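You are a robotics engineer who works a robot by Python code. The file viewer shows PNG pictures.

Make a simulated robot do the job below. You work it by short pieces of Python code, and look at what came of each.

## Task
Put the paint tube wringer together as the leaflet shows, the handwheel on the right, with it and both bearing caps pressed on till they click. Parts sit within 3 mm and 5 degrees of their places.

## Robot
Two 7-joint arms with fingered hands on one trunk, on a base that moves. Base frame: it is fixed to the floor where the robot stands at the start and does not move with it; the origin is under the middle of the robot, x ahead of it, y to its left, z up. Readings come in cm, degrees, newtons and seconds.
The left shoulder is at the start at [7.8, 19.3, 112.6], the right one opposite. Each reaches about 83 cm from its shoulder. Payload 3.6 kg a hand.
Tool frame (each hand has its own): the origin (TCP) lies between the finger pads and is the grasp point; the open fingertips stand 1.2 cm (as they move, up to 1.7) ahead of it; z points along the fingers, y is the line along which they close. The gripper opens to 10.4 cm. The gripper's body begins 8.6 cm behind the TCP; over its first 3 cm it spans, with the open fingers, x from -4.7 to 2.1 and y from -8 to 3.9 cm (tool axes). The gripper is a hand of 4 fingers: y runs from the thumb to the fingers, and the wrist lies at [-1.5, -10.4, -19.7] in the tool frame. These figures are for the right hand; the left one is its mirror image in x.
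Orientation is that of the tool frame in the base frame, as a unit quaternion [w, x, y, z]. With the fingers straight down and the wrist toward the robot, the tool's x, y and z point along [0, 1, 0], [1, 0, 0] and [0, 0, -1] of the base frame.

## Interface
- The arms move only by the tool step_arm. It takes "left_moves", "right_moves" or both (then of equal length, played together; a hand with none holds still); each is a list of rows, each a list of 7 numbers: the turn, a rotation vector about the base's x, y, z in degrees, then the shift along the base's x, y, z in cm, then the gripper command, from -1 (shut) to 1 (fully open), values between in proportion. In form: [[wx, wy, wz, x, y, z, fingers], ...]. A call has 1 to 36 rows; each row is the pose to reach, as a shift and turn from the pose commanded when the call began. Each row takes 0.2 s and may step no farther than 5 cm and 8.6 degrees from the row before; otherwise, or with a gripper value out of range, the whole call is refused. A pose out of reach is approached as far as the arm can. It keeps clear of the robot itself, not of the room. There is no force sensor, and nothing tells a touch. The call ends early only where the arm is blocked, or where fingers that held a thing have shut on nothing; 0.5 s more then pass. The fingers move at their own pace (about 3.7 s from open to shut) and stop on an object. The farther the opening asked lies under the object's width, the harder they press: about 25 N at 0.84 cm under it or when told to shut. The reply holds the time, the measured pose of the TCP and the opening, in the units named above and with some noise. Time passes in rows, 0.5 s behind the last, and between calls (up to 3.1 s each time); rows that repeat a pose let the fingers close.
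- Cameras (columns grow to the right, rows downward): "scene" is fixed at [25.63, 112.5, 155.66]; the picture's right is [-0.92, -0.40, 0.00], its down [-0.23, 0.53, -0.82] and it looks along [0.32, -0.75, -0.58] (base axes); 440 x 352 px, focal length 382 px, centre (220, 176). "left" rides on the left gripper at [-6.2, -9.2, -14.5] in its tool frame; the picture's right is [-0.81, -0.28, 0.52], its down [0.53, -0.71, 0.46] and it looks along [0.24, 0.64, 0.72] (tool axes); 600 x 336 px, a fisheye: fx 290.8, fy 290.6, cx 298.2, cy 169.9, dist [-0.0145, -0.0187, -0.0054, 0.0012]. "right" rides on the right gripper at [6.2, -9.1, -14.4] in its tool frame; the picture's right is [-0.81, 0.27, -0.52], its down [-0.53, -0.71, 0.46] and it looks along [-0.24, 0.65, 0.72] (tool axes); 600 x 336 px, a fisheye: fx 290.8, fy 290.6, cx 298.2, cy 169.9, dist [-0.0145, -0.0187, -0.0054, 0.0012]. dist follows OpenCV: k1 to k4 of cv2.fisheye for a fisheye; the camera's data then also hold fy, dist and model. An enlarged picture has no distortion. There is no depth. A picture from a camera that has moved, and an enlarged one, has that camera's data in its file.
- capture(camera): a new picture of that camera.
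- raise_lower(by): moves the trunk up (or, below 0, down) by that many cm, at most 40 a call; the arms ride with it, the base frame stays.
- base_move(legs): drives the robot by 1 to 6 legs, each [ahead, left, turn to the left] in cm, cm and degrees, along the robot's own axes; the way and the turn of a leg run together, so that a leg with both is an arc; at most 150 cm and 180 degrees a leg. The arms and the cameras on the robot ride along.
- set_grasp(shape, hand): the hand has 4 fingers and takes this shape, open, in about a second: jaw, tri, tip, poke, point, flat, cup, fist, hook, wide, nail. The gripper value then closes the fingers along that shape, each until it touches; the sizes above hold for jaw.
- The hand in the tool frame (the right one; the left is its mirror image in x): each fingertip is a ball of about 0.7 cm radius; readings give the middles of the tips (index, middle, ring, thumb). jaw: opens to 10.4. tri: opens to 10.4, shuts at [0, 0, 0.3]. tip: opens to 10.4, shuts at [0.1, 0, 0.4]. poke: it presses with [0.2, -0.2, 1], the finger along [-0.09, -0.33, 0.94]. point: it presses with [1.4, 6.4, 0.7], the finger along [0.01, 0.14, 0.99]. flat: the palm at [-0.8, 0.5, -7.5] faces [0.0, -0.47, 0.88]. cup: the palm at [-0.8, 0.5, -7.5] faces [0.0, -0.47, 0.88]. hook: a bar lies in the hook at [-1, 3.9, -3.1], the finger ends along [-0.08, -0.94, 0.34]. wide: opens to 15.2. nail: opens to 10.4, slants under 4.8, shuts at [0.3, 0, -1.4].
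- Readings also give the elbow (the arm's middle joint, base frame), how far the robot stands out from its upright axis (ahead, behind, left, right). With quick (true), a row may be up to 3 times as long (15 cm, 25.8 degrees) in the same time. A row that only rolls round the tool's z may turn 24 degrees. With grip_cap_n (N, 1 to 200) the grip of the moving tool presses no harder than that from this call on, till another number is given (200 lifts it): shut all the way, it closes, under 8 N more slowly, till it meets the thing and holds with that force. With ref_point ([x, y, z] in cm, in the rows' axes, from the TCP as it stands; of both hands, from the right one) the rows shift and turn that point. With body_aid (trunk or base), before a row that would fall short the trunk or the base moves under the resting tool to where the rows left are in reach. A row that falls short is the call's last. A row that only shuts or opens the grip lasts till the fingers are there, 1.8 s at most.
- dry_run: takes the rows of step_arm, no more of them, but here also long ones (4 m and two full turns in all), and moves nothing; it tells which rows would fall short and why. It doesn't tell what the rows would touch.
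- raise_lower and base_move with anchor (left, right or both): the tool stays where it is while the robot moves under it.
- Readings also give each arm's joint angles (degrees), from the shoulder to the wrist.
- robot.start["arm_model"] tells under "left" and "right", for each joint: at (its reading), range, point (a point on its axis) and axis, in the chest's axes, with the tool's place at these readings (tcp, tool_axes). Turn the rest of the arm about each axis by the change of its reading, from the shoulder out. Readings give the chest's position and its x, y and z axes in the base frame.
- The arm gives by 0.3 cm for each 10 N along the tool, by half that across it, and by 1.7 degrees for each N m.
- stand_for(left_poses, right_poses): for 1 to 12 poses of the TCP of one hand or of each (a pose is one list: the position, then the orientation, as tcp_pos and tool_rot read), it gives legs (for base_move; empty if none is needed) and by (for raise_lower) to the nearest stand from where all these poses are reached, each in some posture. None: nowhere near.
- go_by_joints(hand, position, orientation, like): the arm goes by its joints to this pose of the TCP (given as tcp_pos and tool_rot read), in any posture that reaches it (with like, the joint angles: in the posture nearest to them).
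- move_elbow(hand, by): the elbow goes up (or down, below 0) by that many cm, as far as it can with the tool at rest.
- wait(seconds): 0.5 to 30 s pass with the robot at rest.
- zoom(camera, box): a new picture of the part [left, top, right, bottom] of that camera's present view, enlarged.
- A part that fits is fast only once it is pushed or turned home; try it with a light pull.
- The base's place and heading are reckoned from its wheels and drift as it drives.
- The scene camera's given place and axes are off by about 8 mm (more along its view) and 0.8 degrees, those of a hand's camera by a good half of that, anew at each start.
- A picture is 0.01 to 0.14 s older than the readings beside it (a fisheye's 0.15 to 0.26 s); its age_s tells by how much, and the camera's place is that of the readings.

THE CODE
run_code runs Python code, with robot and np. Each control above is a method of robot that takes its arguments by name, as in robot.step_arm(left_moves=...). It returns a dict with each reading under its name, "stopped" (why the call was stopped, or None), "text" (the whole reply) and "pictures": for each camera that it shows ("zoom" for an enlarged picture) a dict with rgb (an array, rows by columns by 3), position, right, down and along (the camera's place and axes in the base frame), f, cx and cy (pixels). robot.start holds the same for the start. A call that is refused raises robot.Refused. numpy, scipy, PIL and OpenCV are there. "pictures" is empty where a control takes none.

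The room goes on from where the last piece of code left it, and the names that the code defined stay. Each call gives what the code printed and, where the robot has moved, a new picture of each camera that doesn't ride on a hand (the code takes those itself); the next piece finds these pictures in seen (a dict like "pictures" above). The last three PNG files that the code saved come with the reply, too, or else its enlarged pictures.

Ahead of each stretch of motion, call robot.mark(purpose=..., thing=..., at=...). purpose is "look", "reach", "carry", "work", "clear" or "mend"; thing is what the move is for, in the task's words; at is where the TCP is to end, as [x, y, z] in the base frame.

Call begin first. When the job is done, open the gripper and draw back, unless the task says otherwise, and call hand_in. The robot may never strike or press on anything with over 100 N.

Request:
begin()

```text
The code runs in /workdir/runs/start0.
clock: 0.0
left_tcp_pos: [33.1, 47.97, 107.88]
left_tool_rot: [0.0, 0.707, 0.707, 0.0]
left_gripper_width: 10.36
left_shape: jaw
left_fingertips: [[-0.59, 5.82, 0.29], [1.03, 5.98, 0.45], [2.8, 6.07, 0.03], [0.05, -5.93, 0.25]]
left_joint angles: [5.9, 69.4, 76.7, 115.9, 87.0, -105.7, 6.1]
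left_elbow: [4.86, 49.46, 104.94]
right_tcp_pos: [35.47, 3.11, 111.81]
right_tool_rot: [0.001, 0.707, 0.707, 0.0]
right_gripper_width: 10.37
right_shape: jaw
right_fingertips: [[0.53, 5.86, 0.23], [-1.02, 5.87, 0.4], [-2.81, 5.88, 0.01], [-0.07, -5.97, 0.22]]
right_joint angles: [142.2, 13.9, -65.9, 124.8, -91.8, 115.2, -72.8]
right_elbow: [36.07, -24.15, 124.75]
trunk travel left (down, up): [-35.9, 17.7]
robot x, y, heading: [-0.33, 0.35, -0.0]
stands out: [43.8, 27.1, 57.3, 31.4]
chest position: [5.96, -0.07, 113.68]
chest axes: [[0.8562, 0.0, -0.5166], [0.0, 1.0, 0.0], [0.5166, 0.0, 0.8562]]
at 0 s; pictures: scene
```

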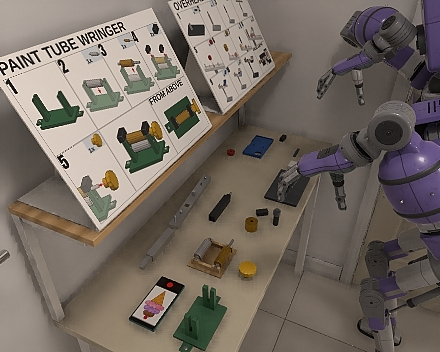

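```python
from PIL import Image
def save(p,name,scale=1):
    im=Image.fromarray(p['rgb'])
    if scale!=1: im=im.resize((int(im.width*scale),int(im.height*scale)),Image.LANCZOS)
    im.save(name)
def zoom(cam,box,name,scale=1):
    r=robot.zoom(camera=cam,box=box); p=r['pictures']['zoom']; save(p,name,scale); return p
z=zoom('scene',[0,0,220,230],'z1.png')
print(z['rgb'].shape,{k:v for k,v in z.items() if k!='rgb'})
z=zoom('scene',[115,205,290,352],'z2.png')
z=zoom('scene',[170,115,330,245],'z3.png')
print(robot.start.keys()); print(robot.start['arm_model'])
```

```text
(352, 440, 3) {'position': array([ 25.63, 112.5 , 155.66]), 'right': array([-0.9183, -0.3959,  0.    ]), 'down': array([-0.2293,  0.5318, -0.8153]), 'along': array([ 0.3228, -0.7486, -0.5791]), 'f': 585.1, 'cx': 336.7, 'cy': 269.4, 'age_s': 0.032}
dict_keys(['stopped', 'text', 'clock', 'left_tcp_pos', 'left_tool_rot', 'left_gripper_width', 'left_shape', 'left_fingertips', 'left_joint angles', 'left_elbow', 'right_tcp_pos', 'right_tool_rot', 'right_gripper_width', 'right_shape', 'right_fingertips', 'right_joint angles', 'right_elbow', 'trunk travel left (down, up)', 'robot x, y, heading', 'stands out', 'chest position', 'chest axes', 'pictures', 'arm_model'])
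{'left': {'at': [5.93, 69.43, 76.65, 115.93, 87.02, -105.69, 6.09], 'range': [[-66.0, 170.0], [-23.0, 147.0], [-147.0, 147.0], [2.0, 144.0], [-164.0, 164.0], [-115.0, 115.0], [-172.0, 172.0]], 'point': [[2.0, 12.46, 0.0], [2.0, 19.26, 0.0], [2.34, 28.02, -3.27], [3.53, 49.47, -8.19], [4.77, 51.42, 1.19], [6.85, 49.42, 20.56], [11.95, 49.42, 18.51]], 'axis': [[0.0, -1.0, 0.0], [0.9946, 0.0, 0.1034], [-0.0363, -0.9362, 0.3495], [0.9901, -0.0811, -0.1144], [-0.1059, 0.102, -0.9891], [-0.0403, -0.9944, -0.0982], [-0.9279, 0.0008, 0.3729]], 'slides': [False, False, False, False, False, False, False], 'tcp': [25.98, 47.91, 9.07], 'tool_axes': [[0.0007, 1.0, -0.0002], [0.8562, -0.0005, 0.5166], [0.5166, -0.0005, -0.8562]]}, 'right': {'at': [142.23, 13.89, -65.93, 124.81, -91.83, 115.16, -72.79], 'range': [[-66.0, 170.0], [-23.0, 147.0], [-147.0, 147.0], [2.0, 144.0], [-164.0, 164.0], [-115.0, 115.0], [-172.0, 172.0]], 'point': [[2.0, -12.46, 0.0], [2.0, -19.26, 0.0], [7.57, -21.51, 7.18], [20.0, -24.17, 25.17], [16.56, -15.3, 26.88], [6.89, 1.64, 25.11], [12.0, 1.63, 23.06]], 'axis': [[0.0, -1.0, 0.0], [0.7904, 0.0, -0.6126], [0.5946, -0.2401, 0.7673], [-0.7817, -0.396, 0.4819], [-0.4939, 0.8648, -0.0905], [-0.3557, -0.2959, -0.8865], [0.9282, -0.0005, -0.3722]], 'slides': [False, False, False, False, False, False, False], 'tcp': [26.03, 3.13, 13.63], 'tool_axes': [[0.0005, 1.0, -0.0002], [0.8558, -0.0003, 0.5173], [0.5173, -0.0005, -0.8558]]}}
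at 0 s; pictures: z1.png, z2.png, z3.png
```

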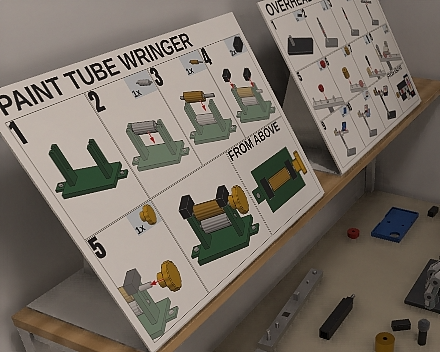

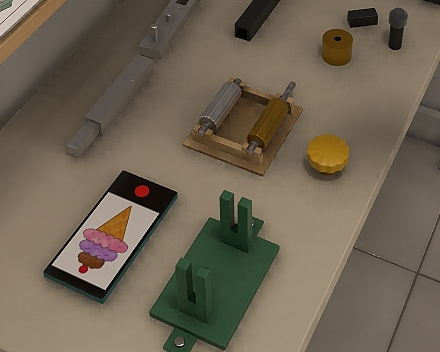

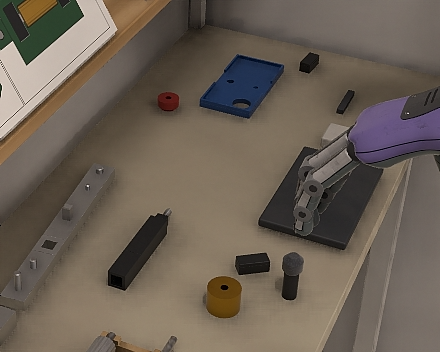

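```python
def mosaic(cam,boxes,name,cols=2,scale=1.5):
    ims=[Image.fromarray(robot.zoom(camera=cam,box=b)['pictures']['zoom']['rgb']) for b in boxes]
    w,h=ims[0].size; w=int(w*scale);h=int(h*scale)
    rows=(len(ims)+cols-1)//cols
    M=Image.new('RGB',(w*cols,h*rows))
    for i,im in enumerate(ims): M.paste(im.resize((w,h),Image.LANCZOS),((i%cols)*w,(i//cols)*h))
    M.save(name)
mosaic('scene',[[10,70,90,134],[55,45,135,115],[95,30,165,100],[130,20,190,85]],'z1.png')
mosaic('scene',[[55,130,135,225],[105,110,180,180],[150,85,215,145],[165,0,275,110]],'z2.png')
```

```text
at 0 s; pictures: z1.png, z2.png
```

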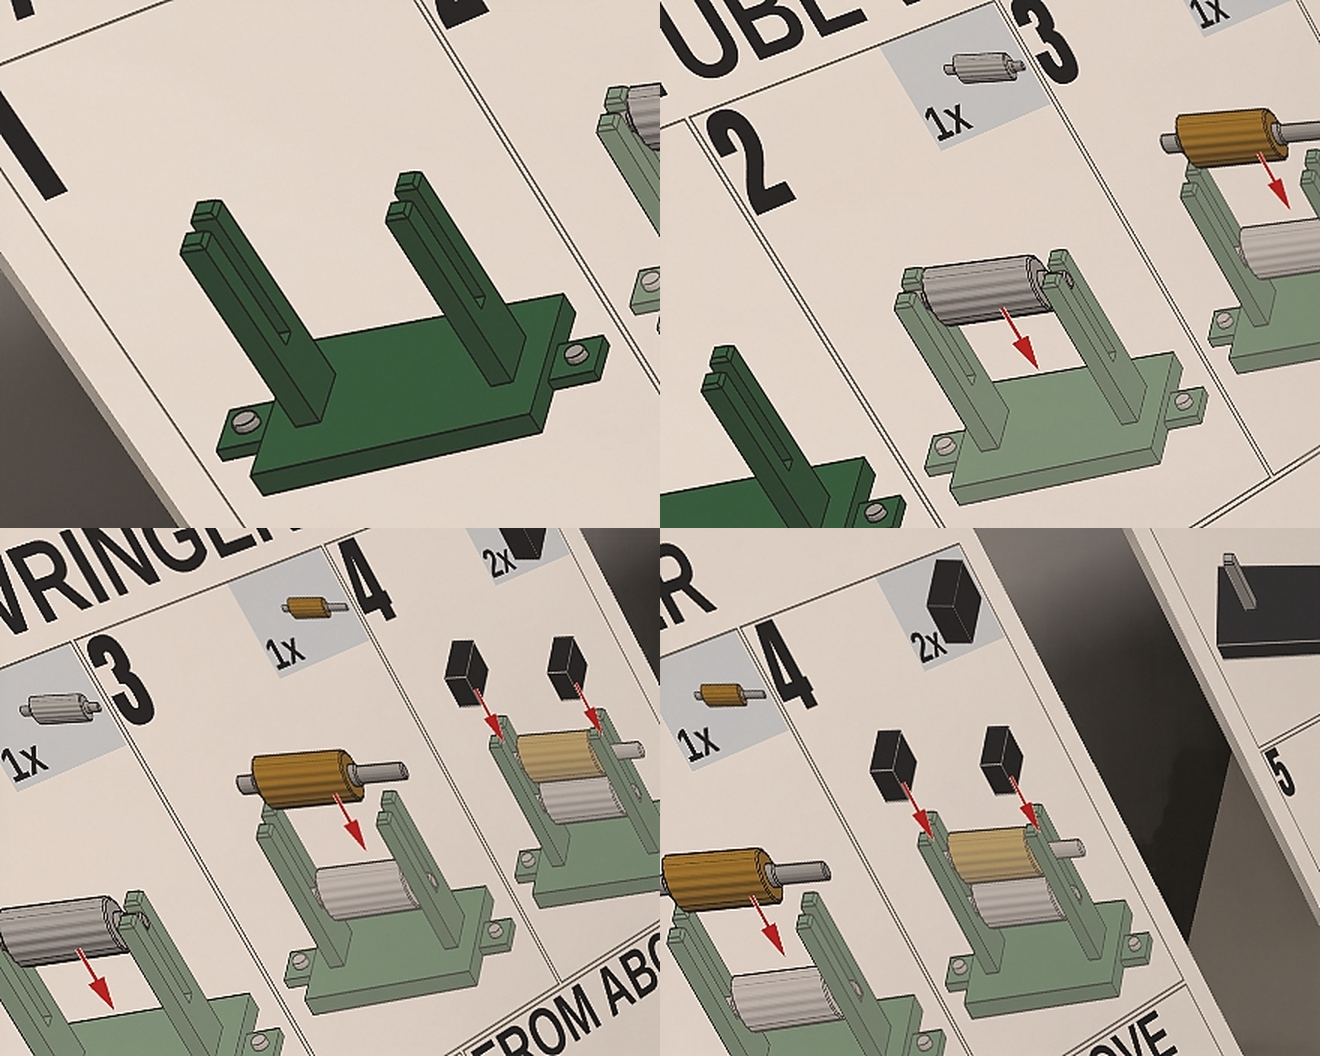

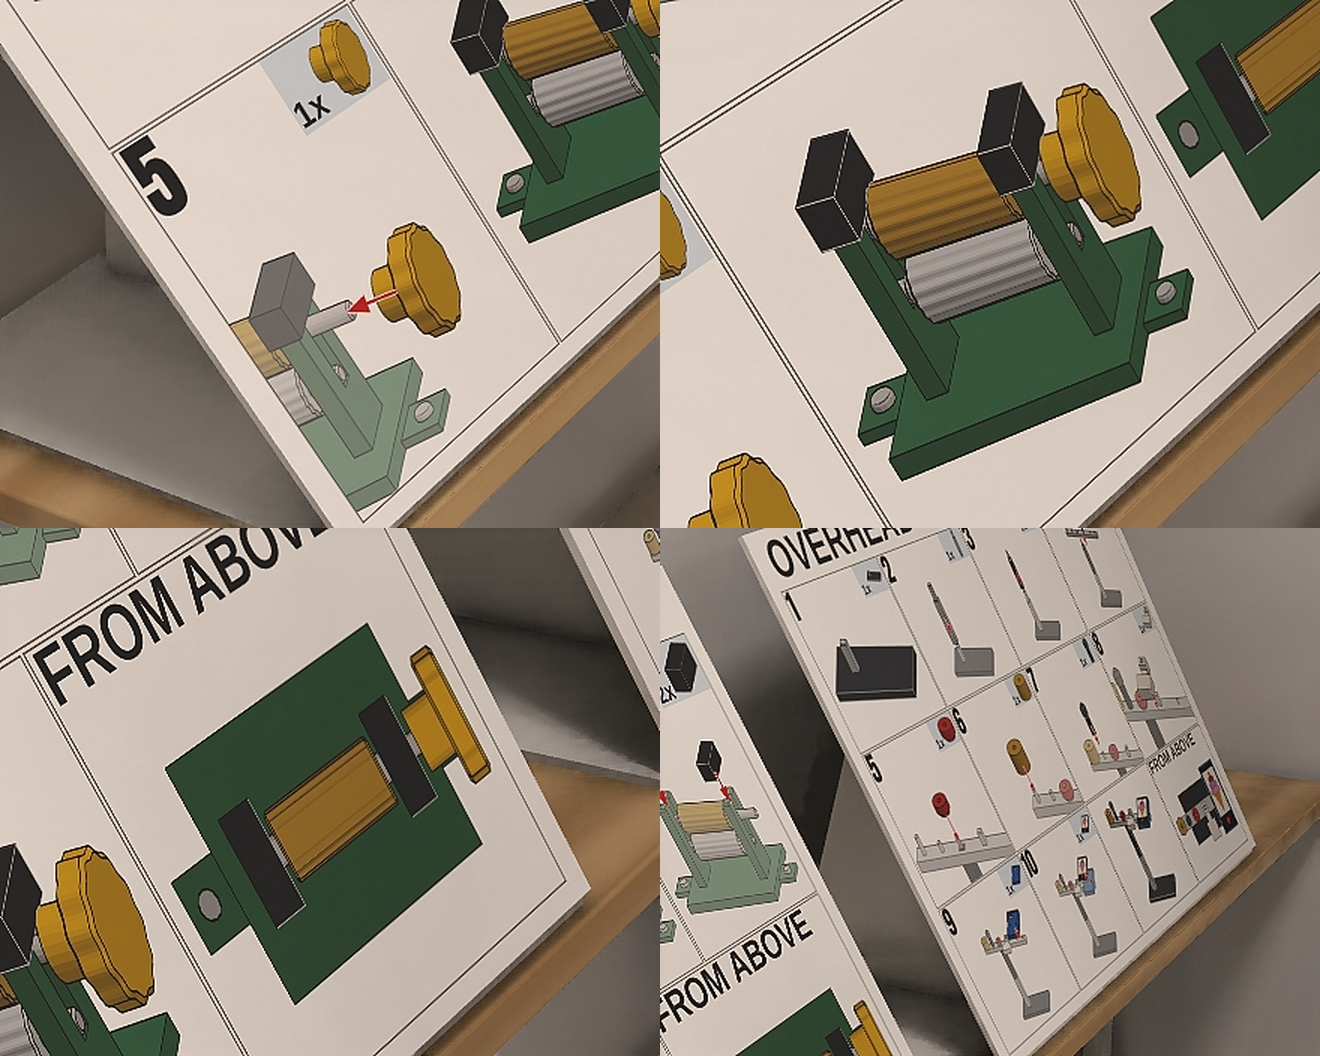

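```python
mosaic('scene',[[165,278,240,352],[180,225,262,290],[235,195,295,243],[260,120,320,180]],'z1.png')
pl=robot.capture(camera='left')['pictures']['left']; pr=robot.capture(camera='right')['pictures']['right']
save(pl,'l.png',2); save(pr,'r.png',2)
print({k:v for k,v in pl.items() if k!='rgb'});print({k:v for k,v in pr.items() if k!='rgb'})
```

```text
{'position': array([ 23.82,  41.88, 122.54]), 'right': array([-0.2748, -0.8104, -0.5174]), 'down': array([-0.7123,  0.533 , -0.4567]), 'along': array([ 0.6459,  0.243 , -0.7237]), 'f': 290.8, 'cx': 298.2, 'cy': 169.9, 'fy': 290.6, 'dist': array([-0.0145, -0.0187, -0.0054,  0.0012]), 'model': 'fisheye', 'age_s': 0.23}
{'position': array([ 26.38,   9.4 , 126.37]), 'right': array([ 0.2747, -0.8104,  0.5174]), 'down': array([-0.7126, -0.5329, -0.4563]), 'along': array([ 0.6455, -0.2433, -0.7239]), 'f': 290.8, 'cx': 298.2, 'cy': 169.9, 'fy': 290.6, 'dist': array([-0.0145, -0.0187, -0.0054,  0.0012]), 'model': 'fisheye', 'age_s': 0.199}
at 0 s; pictures: z1.png, l.png, r.png
```

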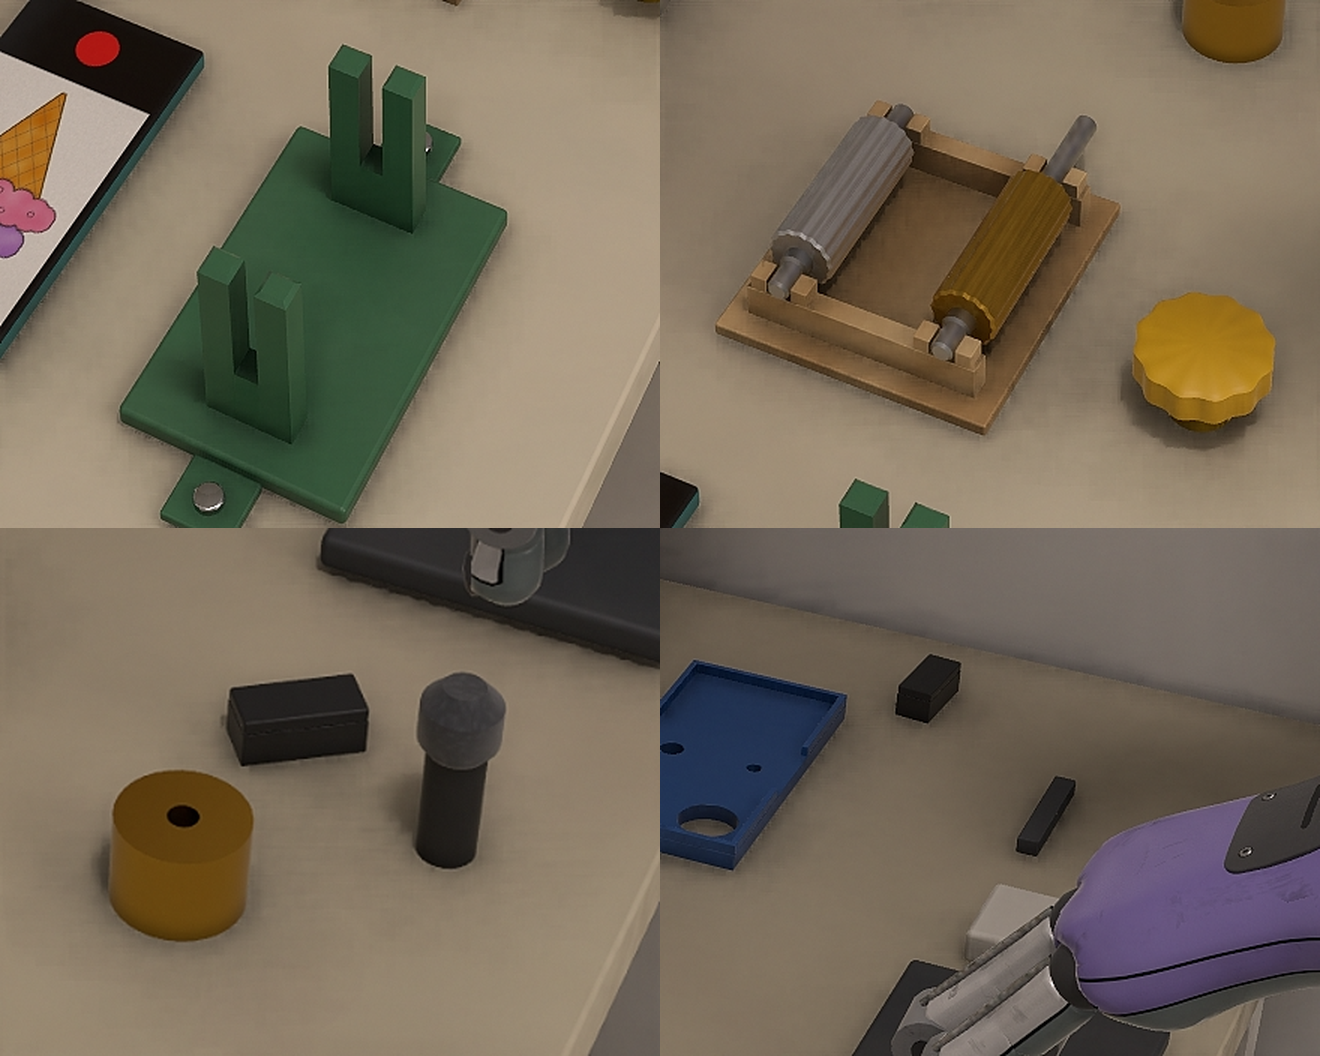

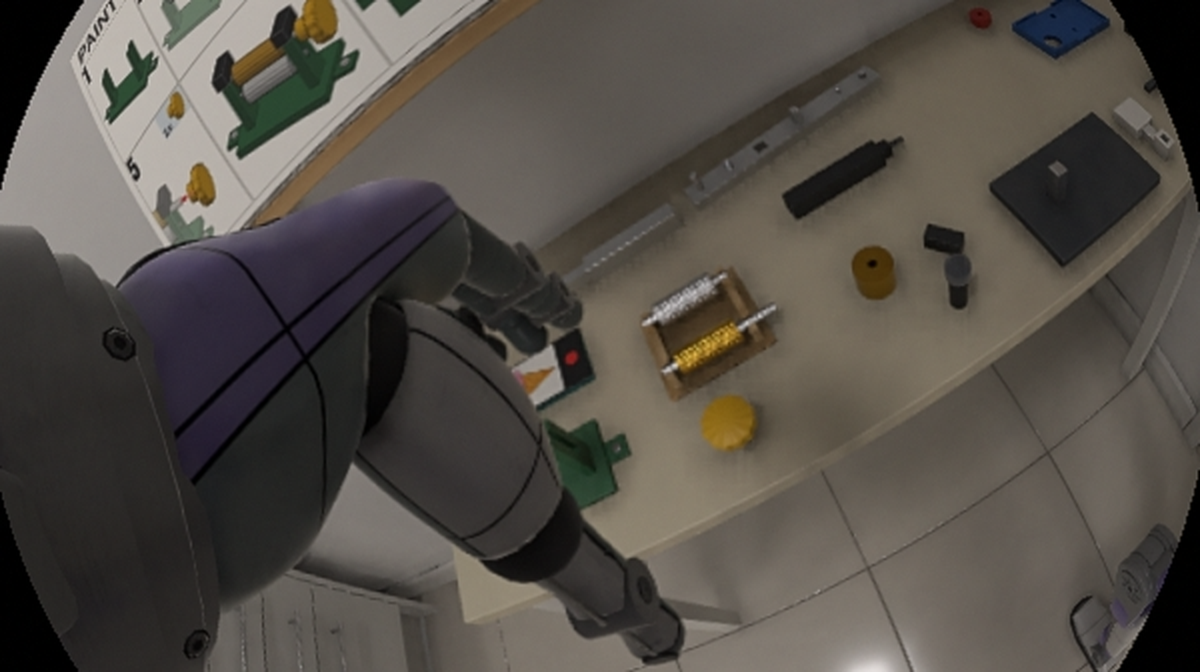

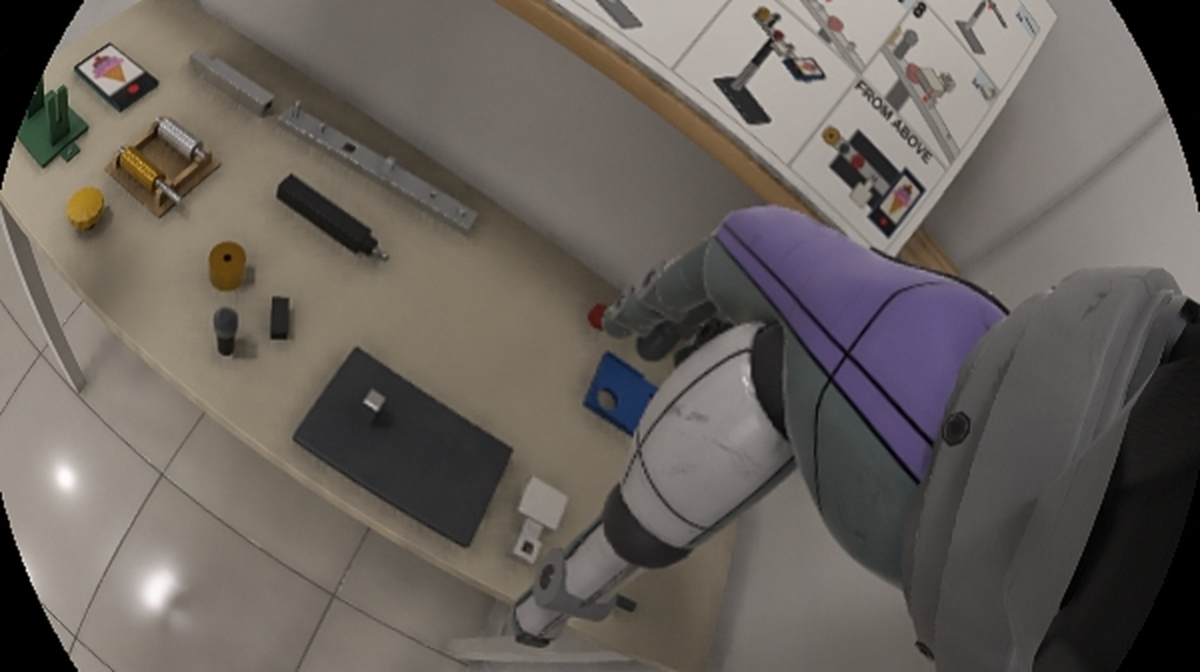

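```python
import cv2
from scipy.spatial.transform import Rotation as Rot
from PIL import ImageDraw
np.set_printoptions(precision=2,suppress=True,linewidth=150)
def ray(p,u,v):
    if p.get('model')=='fisheye':
        K=np.array([[p['f'],0,p['cx']],[0,p['fy'],p['cy']],[0,0,1]])
        x,y=cv2.fisheye.undistortPoints(np.array([[[u,v]]],float),K,np.array(p['dist'],float))[0,0]
    else: x,y=(u-p['cx'])/p['f'],(v-p['cy'])/p['f']
    d=x*np.array(p['right'])+y*np.array(p['down'])+np.array(p['along'])
    return np.array(p['position'],float),d/np.linalg.norm(d)
def proj(p,X):
    X=np.atleast_2d(np.array(X,float))-p['position']
    c=np.stack([X@p['right'],X@p['down'],X@p['along']],1)
    if p.get('model')=='fisheye':
        K=np.array([[p['f'],0,p['cx']],[0,p['fy'],p['cy']],[0,0,1]])
        return cv2.fisheye.projectPoints(c[:,None,:],np.zeros(3),np.zeros(3),K,np.array(p['dist'],float))[0][:,0]
    return np.stack([p['f']*c[:,0]/c[:,2]+p['cx'],p['f']*c[:,1]/c[:,2]+p['cy']],1)
def onz(p,u,v,z):
    o,d=ray(p,u,v); return o+d*(z-o[2])/d[2]
def tri(*obs):
    A=np.zeros((3,3));b=np.zeros(3);R=[]
    for p,u,v in obs:
        o,d=ray(p,u,v);M=np.eye(3)-np.outer(d,d);A+=M;b+=M@o;R.append((o,M))
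    X=np.linalg.solve(A,b)
    return X,[float(np.round(np.linalg.norm(M@(X-o)),2)) for o,M in R]
def up(p,s=2):
    q=dict(p); q['rgb']=np.array(Image.fromarray(p['rgb']).resize((p['rgb'].shape[1]*s,p['rgb'].shape[0]*s),Image.LANCZOS))
    q['f']=p['f']*s; q['cx']=(p['cx']+.5)*s-.5; q['cy']=(p['cy']+.5)*s-.5
    if 'fy' in p:q['fy']=p['fy']*s
    return q
P={}
def Z(cam,box,name,s=2,gain=1.0):
    p=up(robot.zoom(camera=cam,box=[int(round(b)) for b in box])['pictures']['zoom'],s); P[name]=p
    show(p,name,gain=gain); return p
def show(p,name,pts=None,lines=None,gain=1.0):
    a=p['rgb'].astype(float)/255
    im=Image.fromarray((a**(1/gain)*255).astype(np.uint8)); d=ImageDraw.Draw(im)
    for x in range(0,im.width,100): d.line([x,0,x,8],fill='cyan'); d.text((x+2,8),str(x),fill='cyan')
    for y in range(100,im.height,100): d.line([0,y,8,y],fill='cyan'); d.text((10,y-4),str(y),fill='cyan')
    if pts is not None:
        for u,v in proj(p,pts): d.ellipse([u-2,v-2,u+2,v+2],outline='red')
    if lines is not None:
        for L in lines:
            uv=proj(p,L); d.line([tuple(x) for x in uv],fill='red')
    im.save(name+'.png')
Z('scene',[165,278,240,352],'s_frame',gain=1.3)
Z('left',[240,190,340,270],'l_frame',gain=1.5)
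Z('right',[0,20,80,100],'r_frame',gain=1.5)
for k in P: print(k,P[k]['rgb'].shape,{a:b for a,b in P[k].items() if a!='rgb'})
```

```text
s_frame (704, 880, 3) {'position': array([ 25.63, 112.5 , 155.66]), 'right': array([-0.92, -0.4 ,  0.  ]), 'down': array([-0.23,  0.53, -0.82]), 'along': array([ 0.32, -0.75, -0.58]), 'f': 3637.2, 'cx': 606.9, 'cy': -969.9, 'age_s': 0.032}
l_frame (1200, 1200, 3) {'position': array([ 23.82,  41.88, 122.54]), 'right': array([-0.27, -0.81, -0.52]), 'down': array([-0.71,  0.53, -0.46]), 'along': array([ 0.65,  0.24, -0.72]), 'f': 3305.2, 'cx': 701.3, 'cy': -117.3, 'age_s': 0.23}
r_frame (1200, 1200, 3) {'position': array([ 26.38,   9.4 , 126.37]), 'right': array([ 0.27, -0.81,  0.52]), 'down': array([-0.71, -0.53, -0.46]), 'along': array([ 0.65, -0.24, -0.72]), 'f': 656.4, 'cx': 1407.5, 'cy': 1407.5, 'age_s': 0.199}
at 0 s; pictures: s_frame.png, l_frame.png, r_frame.png
```

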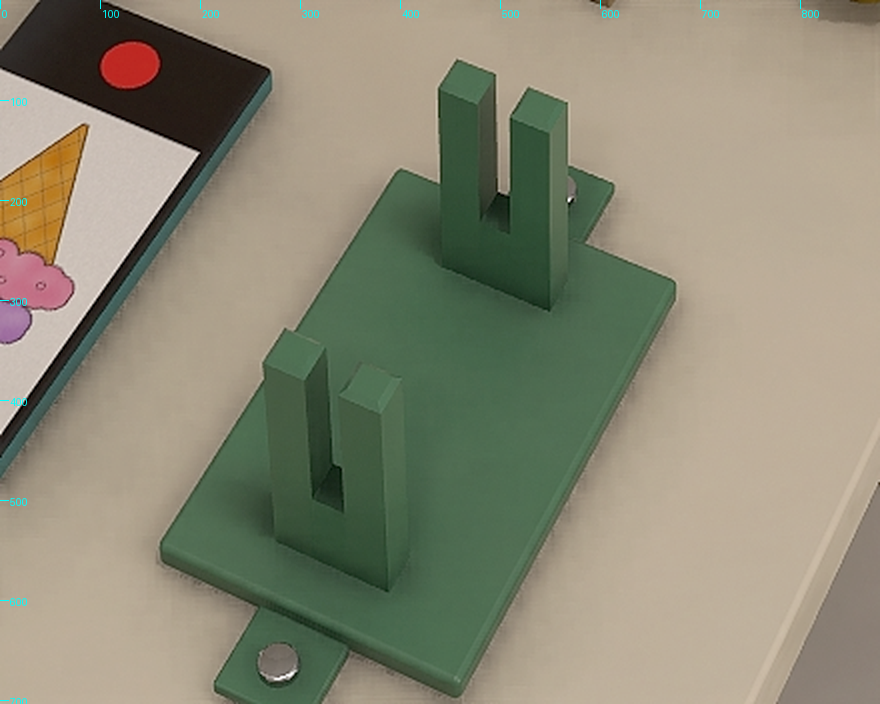

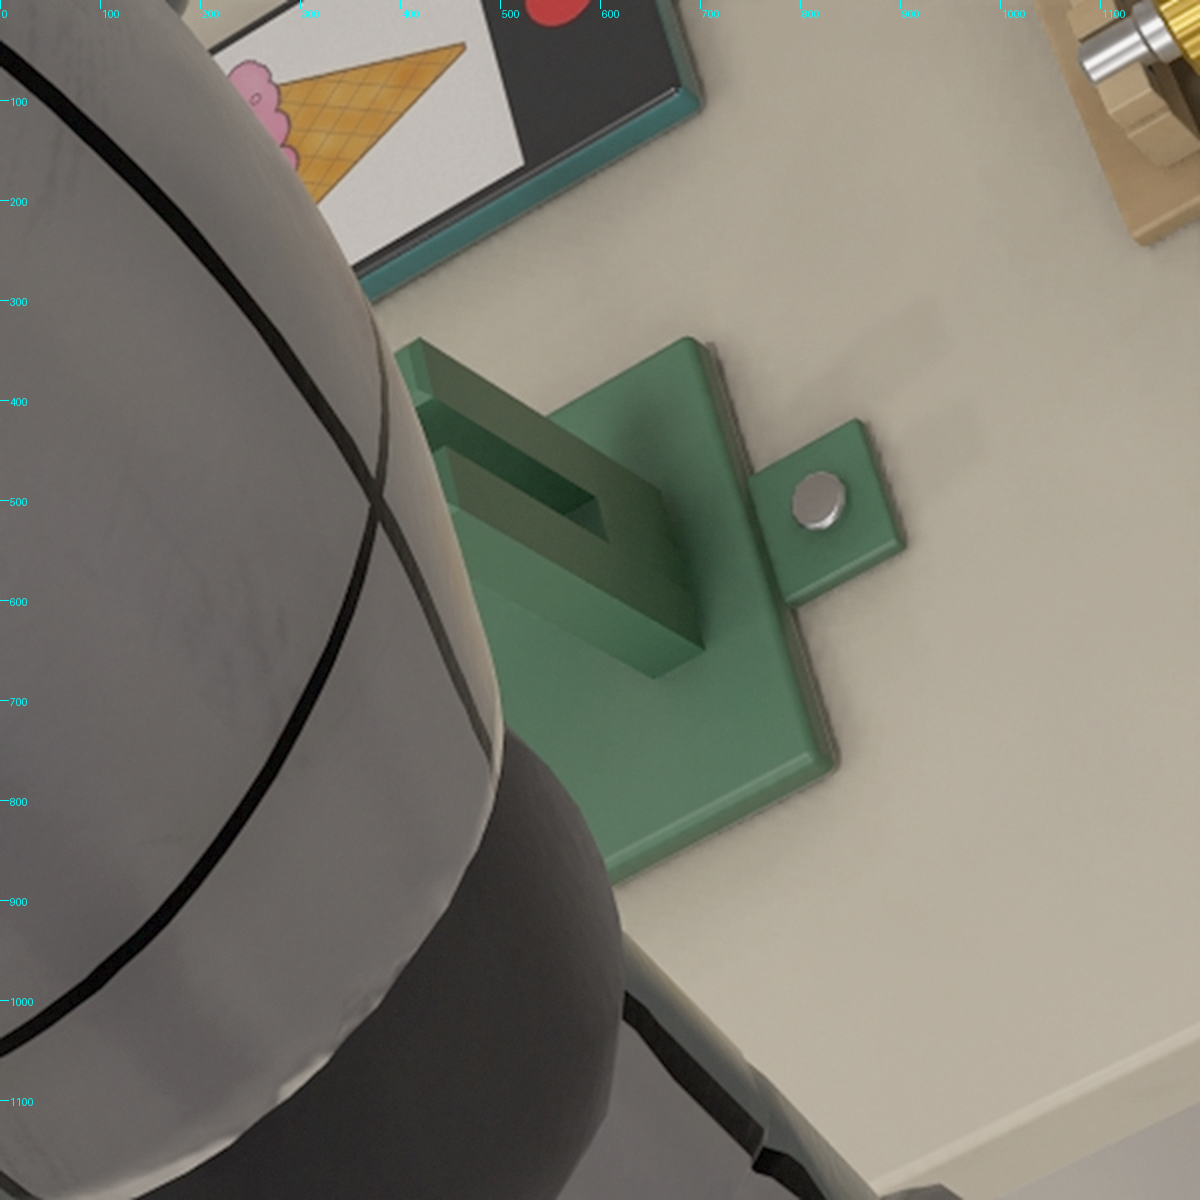

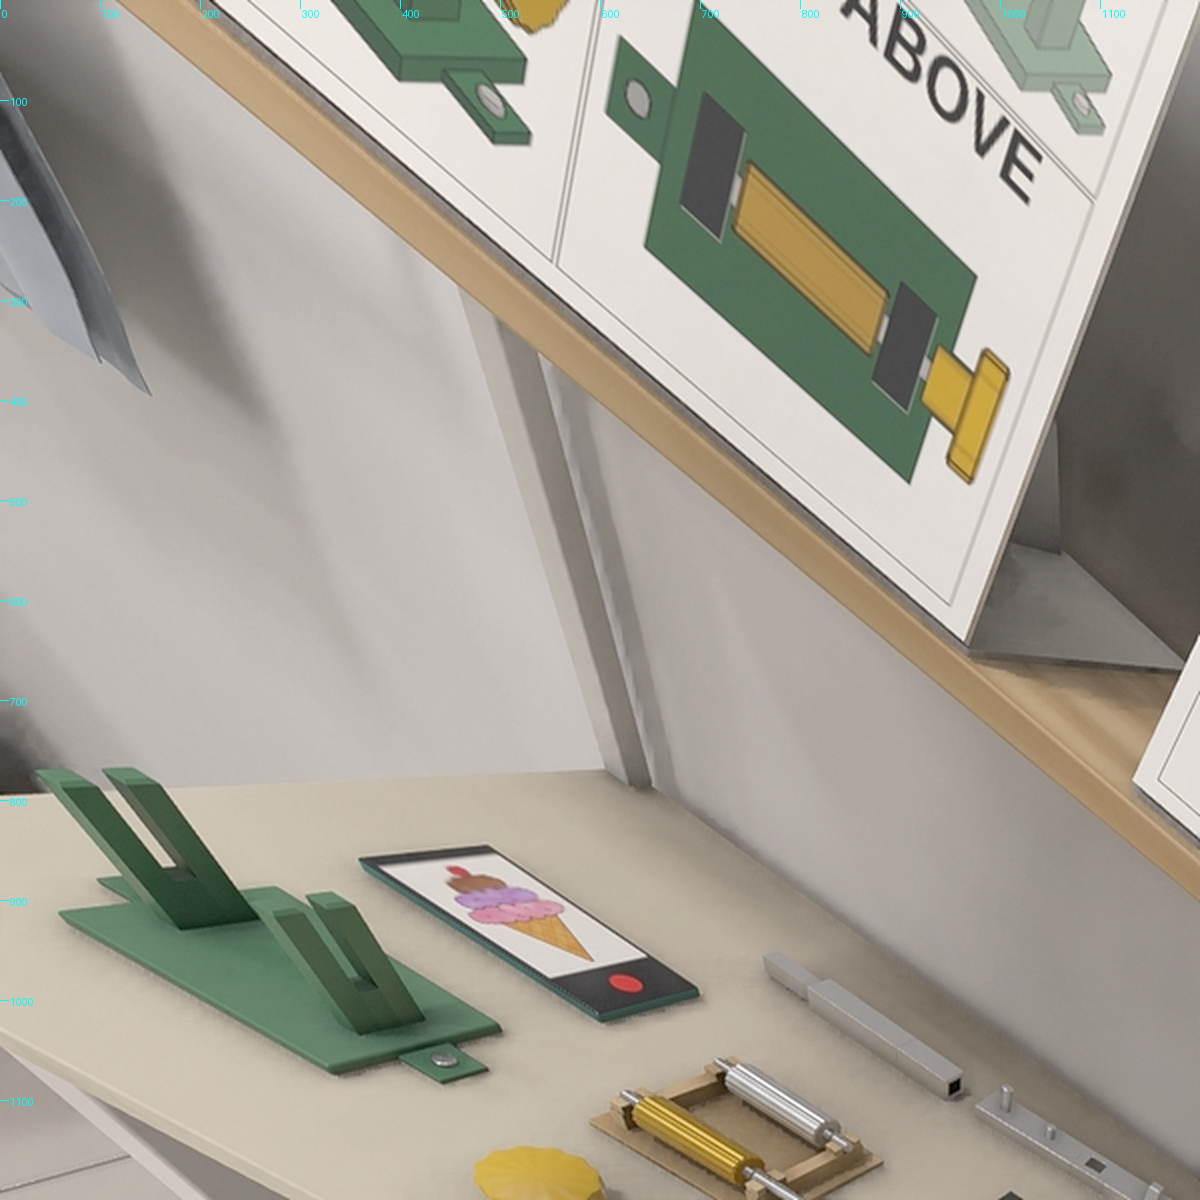

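```python
Z('scene',[180,225,262,290],'s_rol',gain=1.3)
Z('left',[305,125,405,230],'l_rol',gain=1.4)
Z('right',[35,55,110,120],'r_rol',gain=1.4)
```

```text
at 0 s; pictures: s_rol.png, l_rol.png, r_rol.png
```

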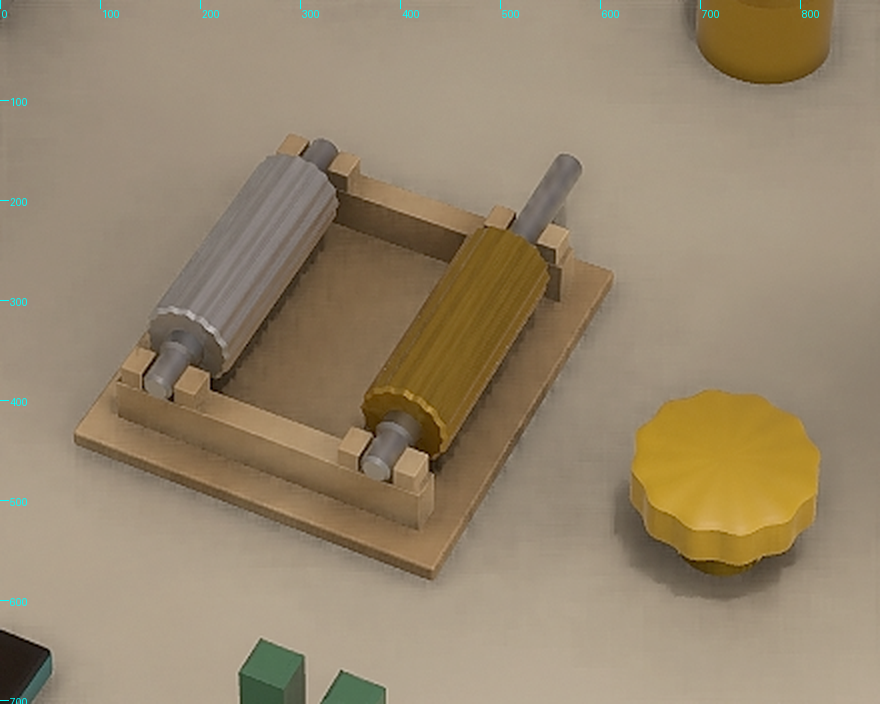

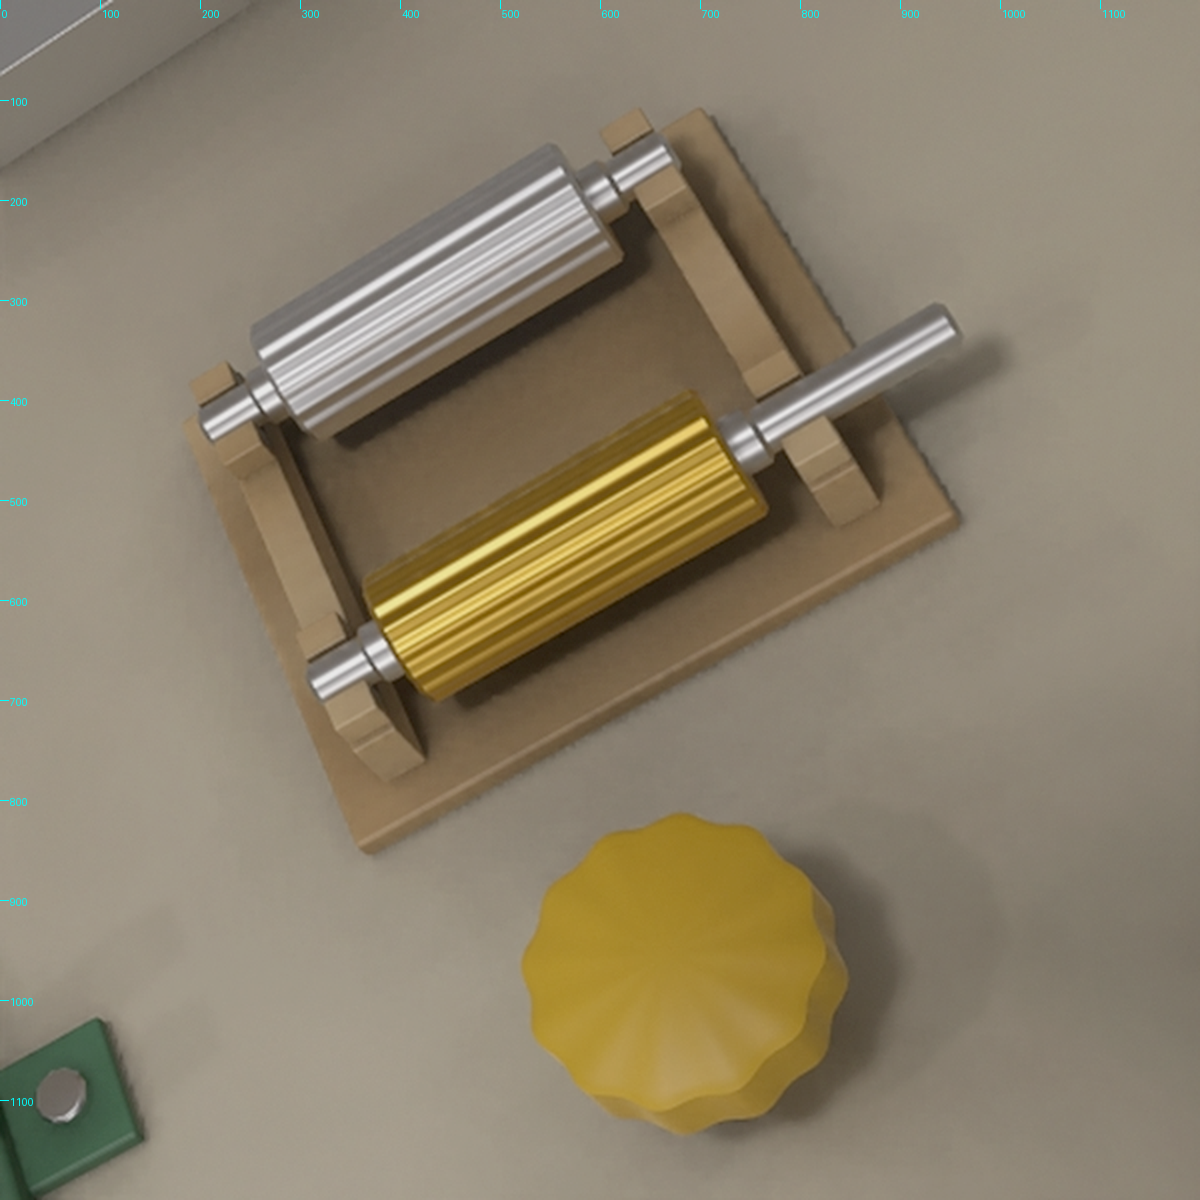

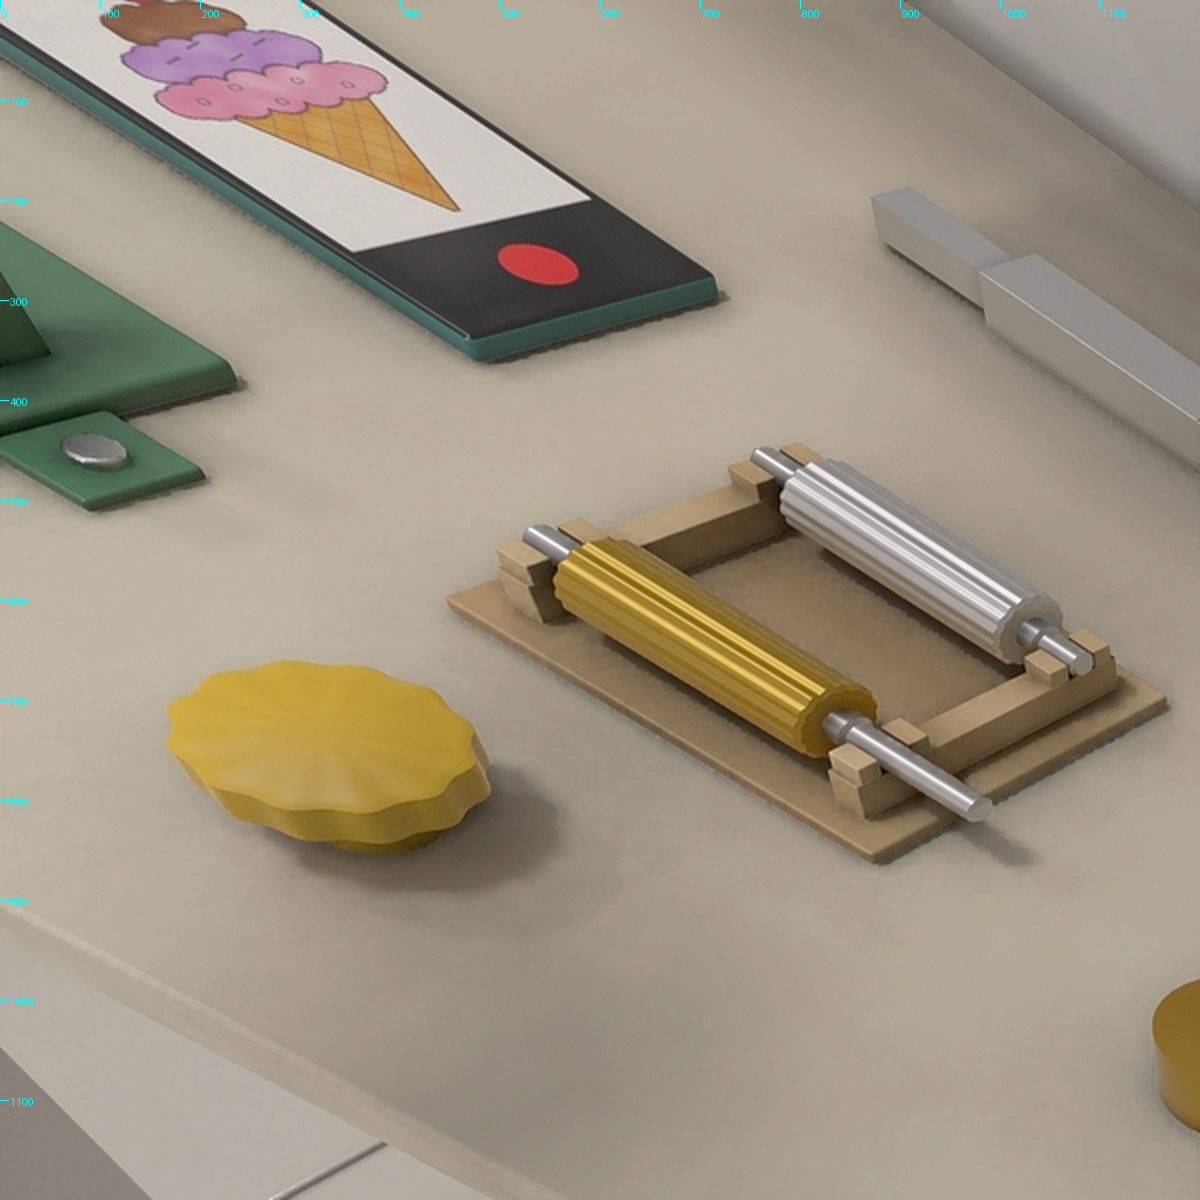

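```python
Z('scene',[228,186,302,245],'s_cap',gain=1.6)
Z('left',[420,95,500,165],'l_cap',gain=1.6)
Z('right',[95,110,165,185],'r_cap',gain=1.6)
```

```text
at 0 s; pictures: s_cap.png, l_cap.png, r_cap.png
```

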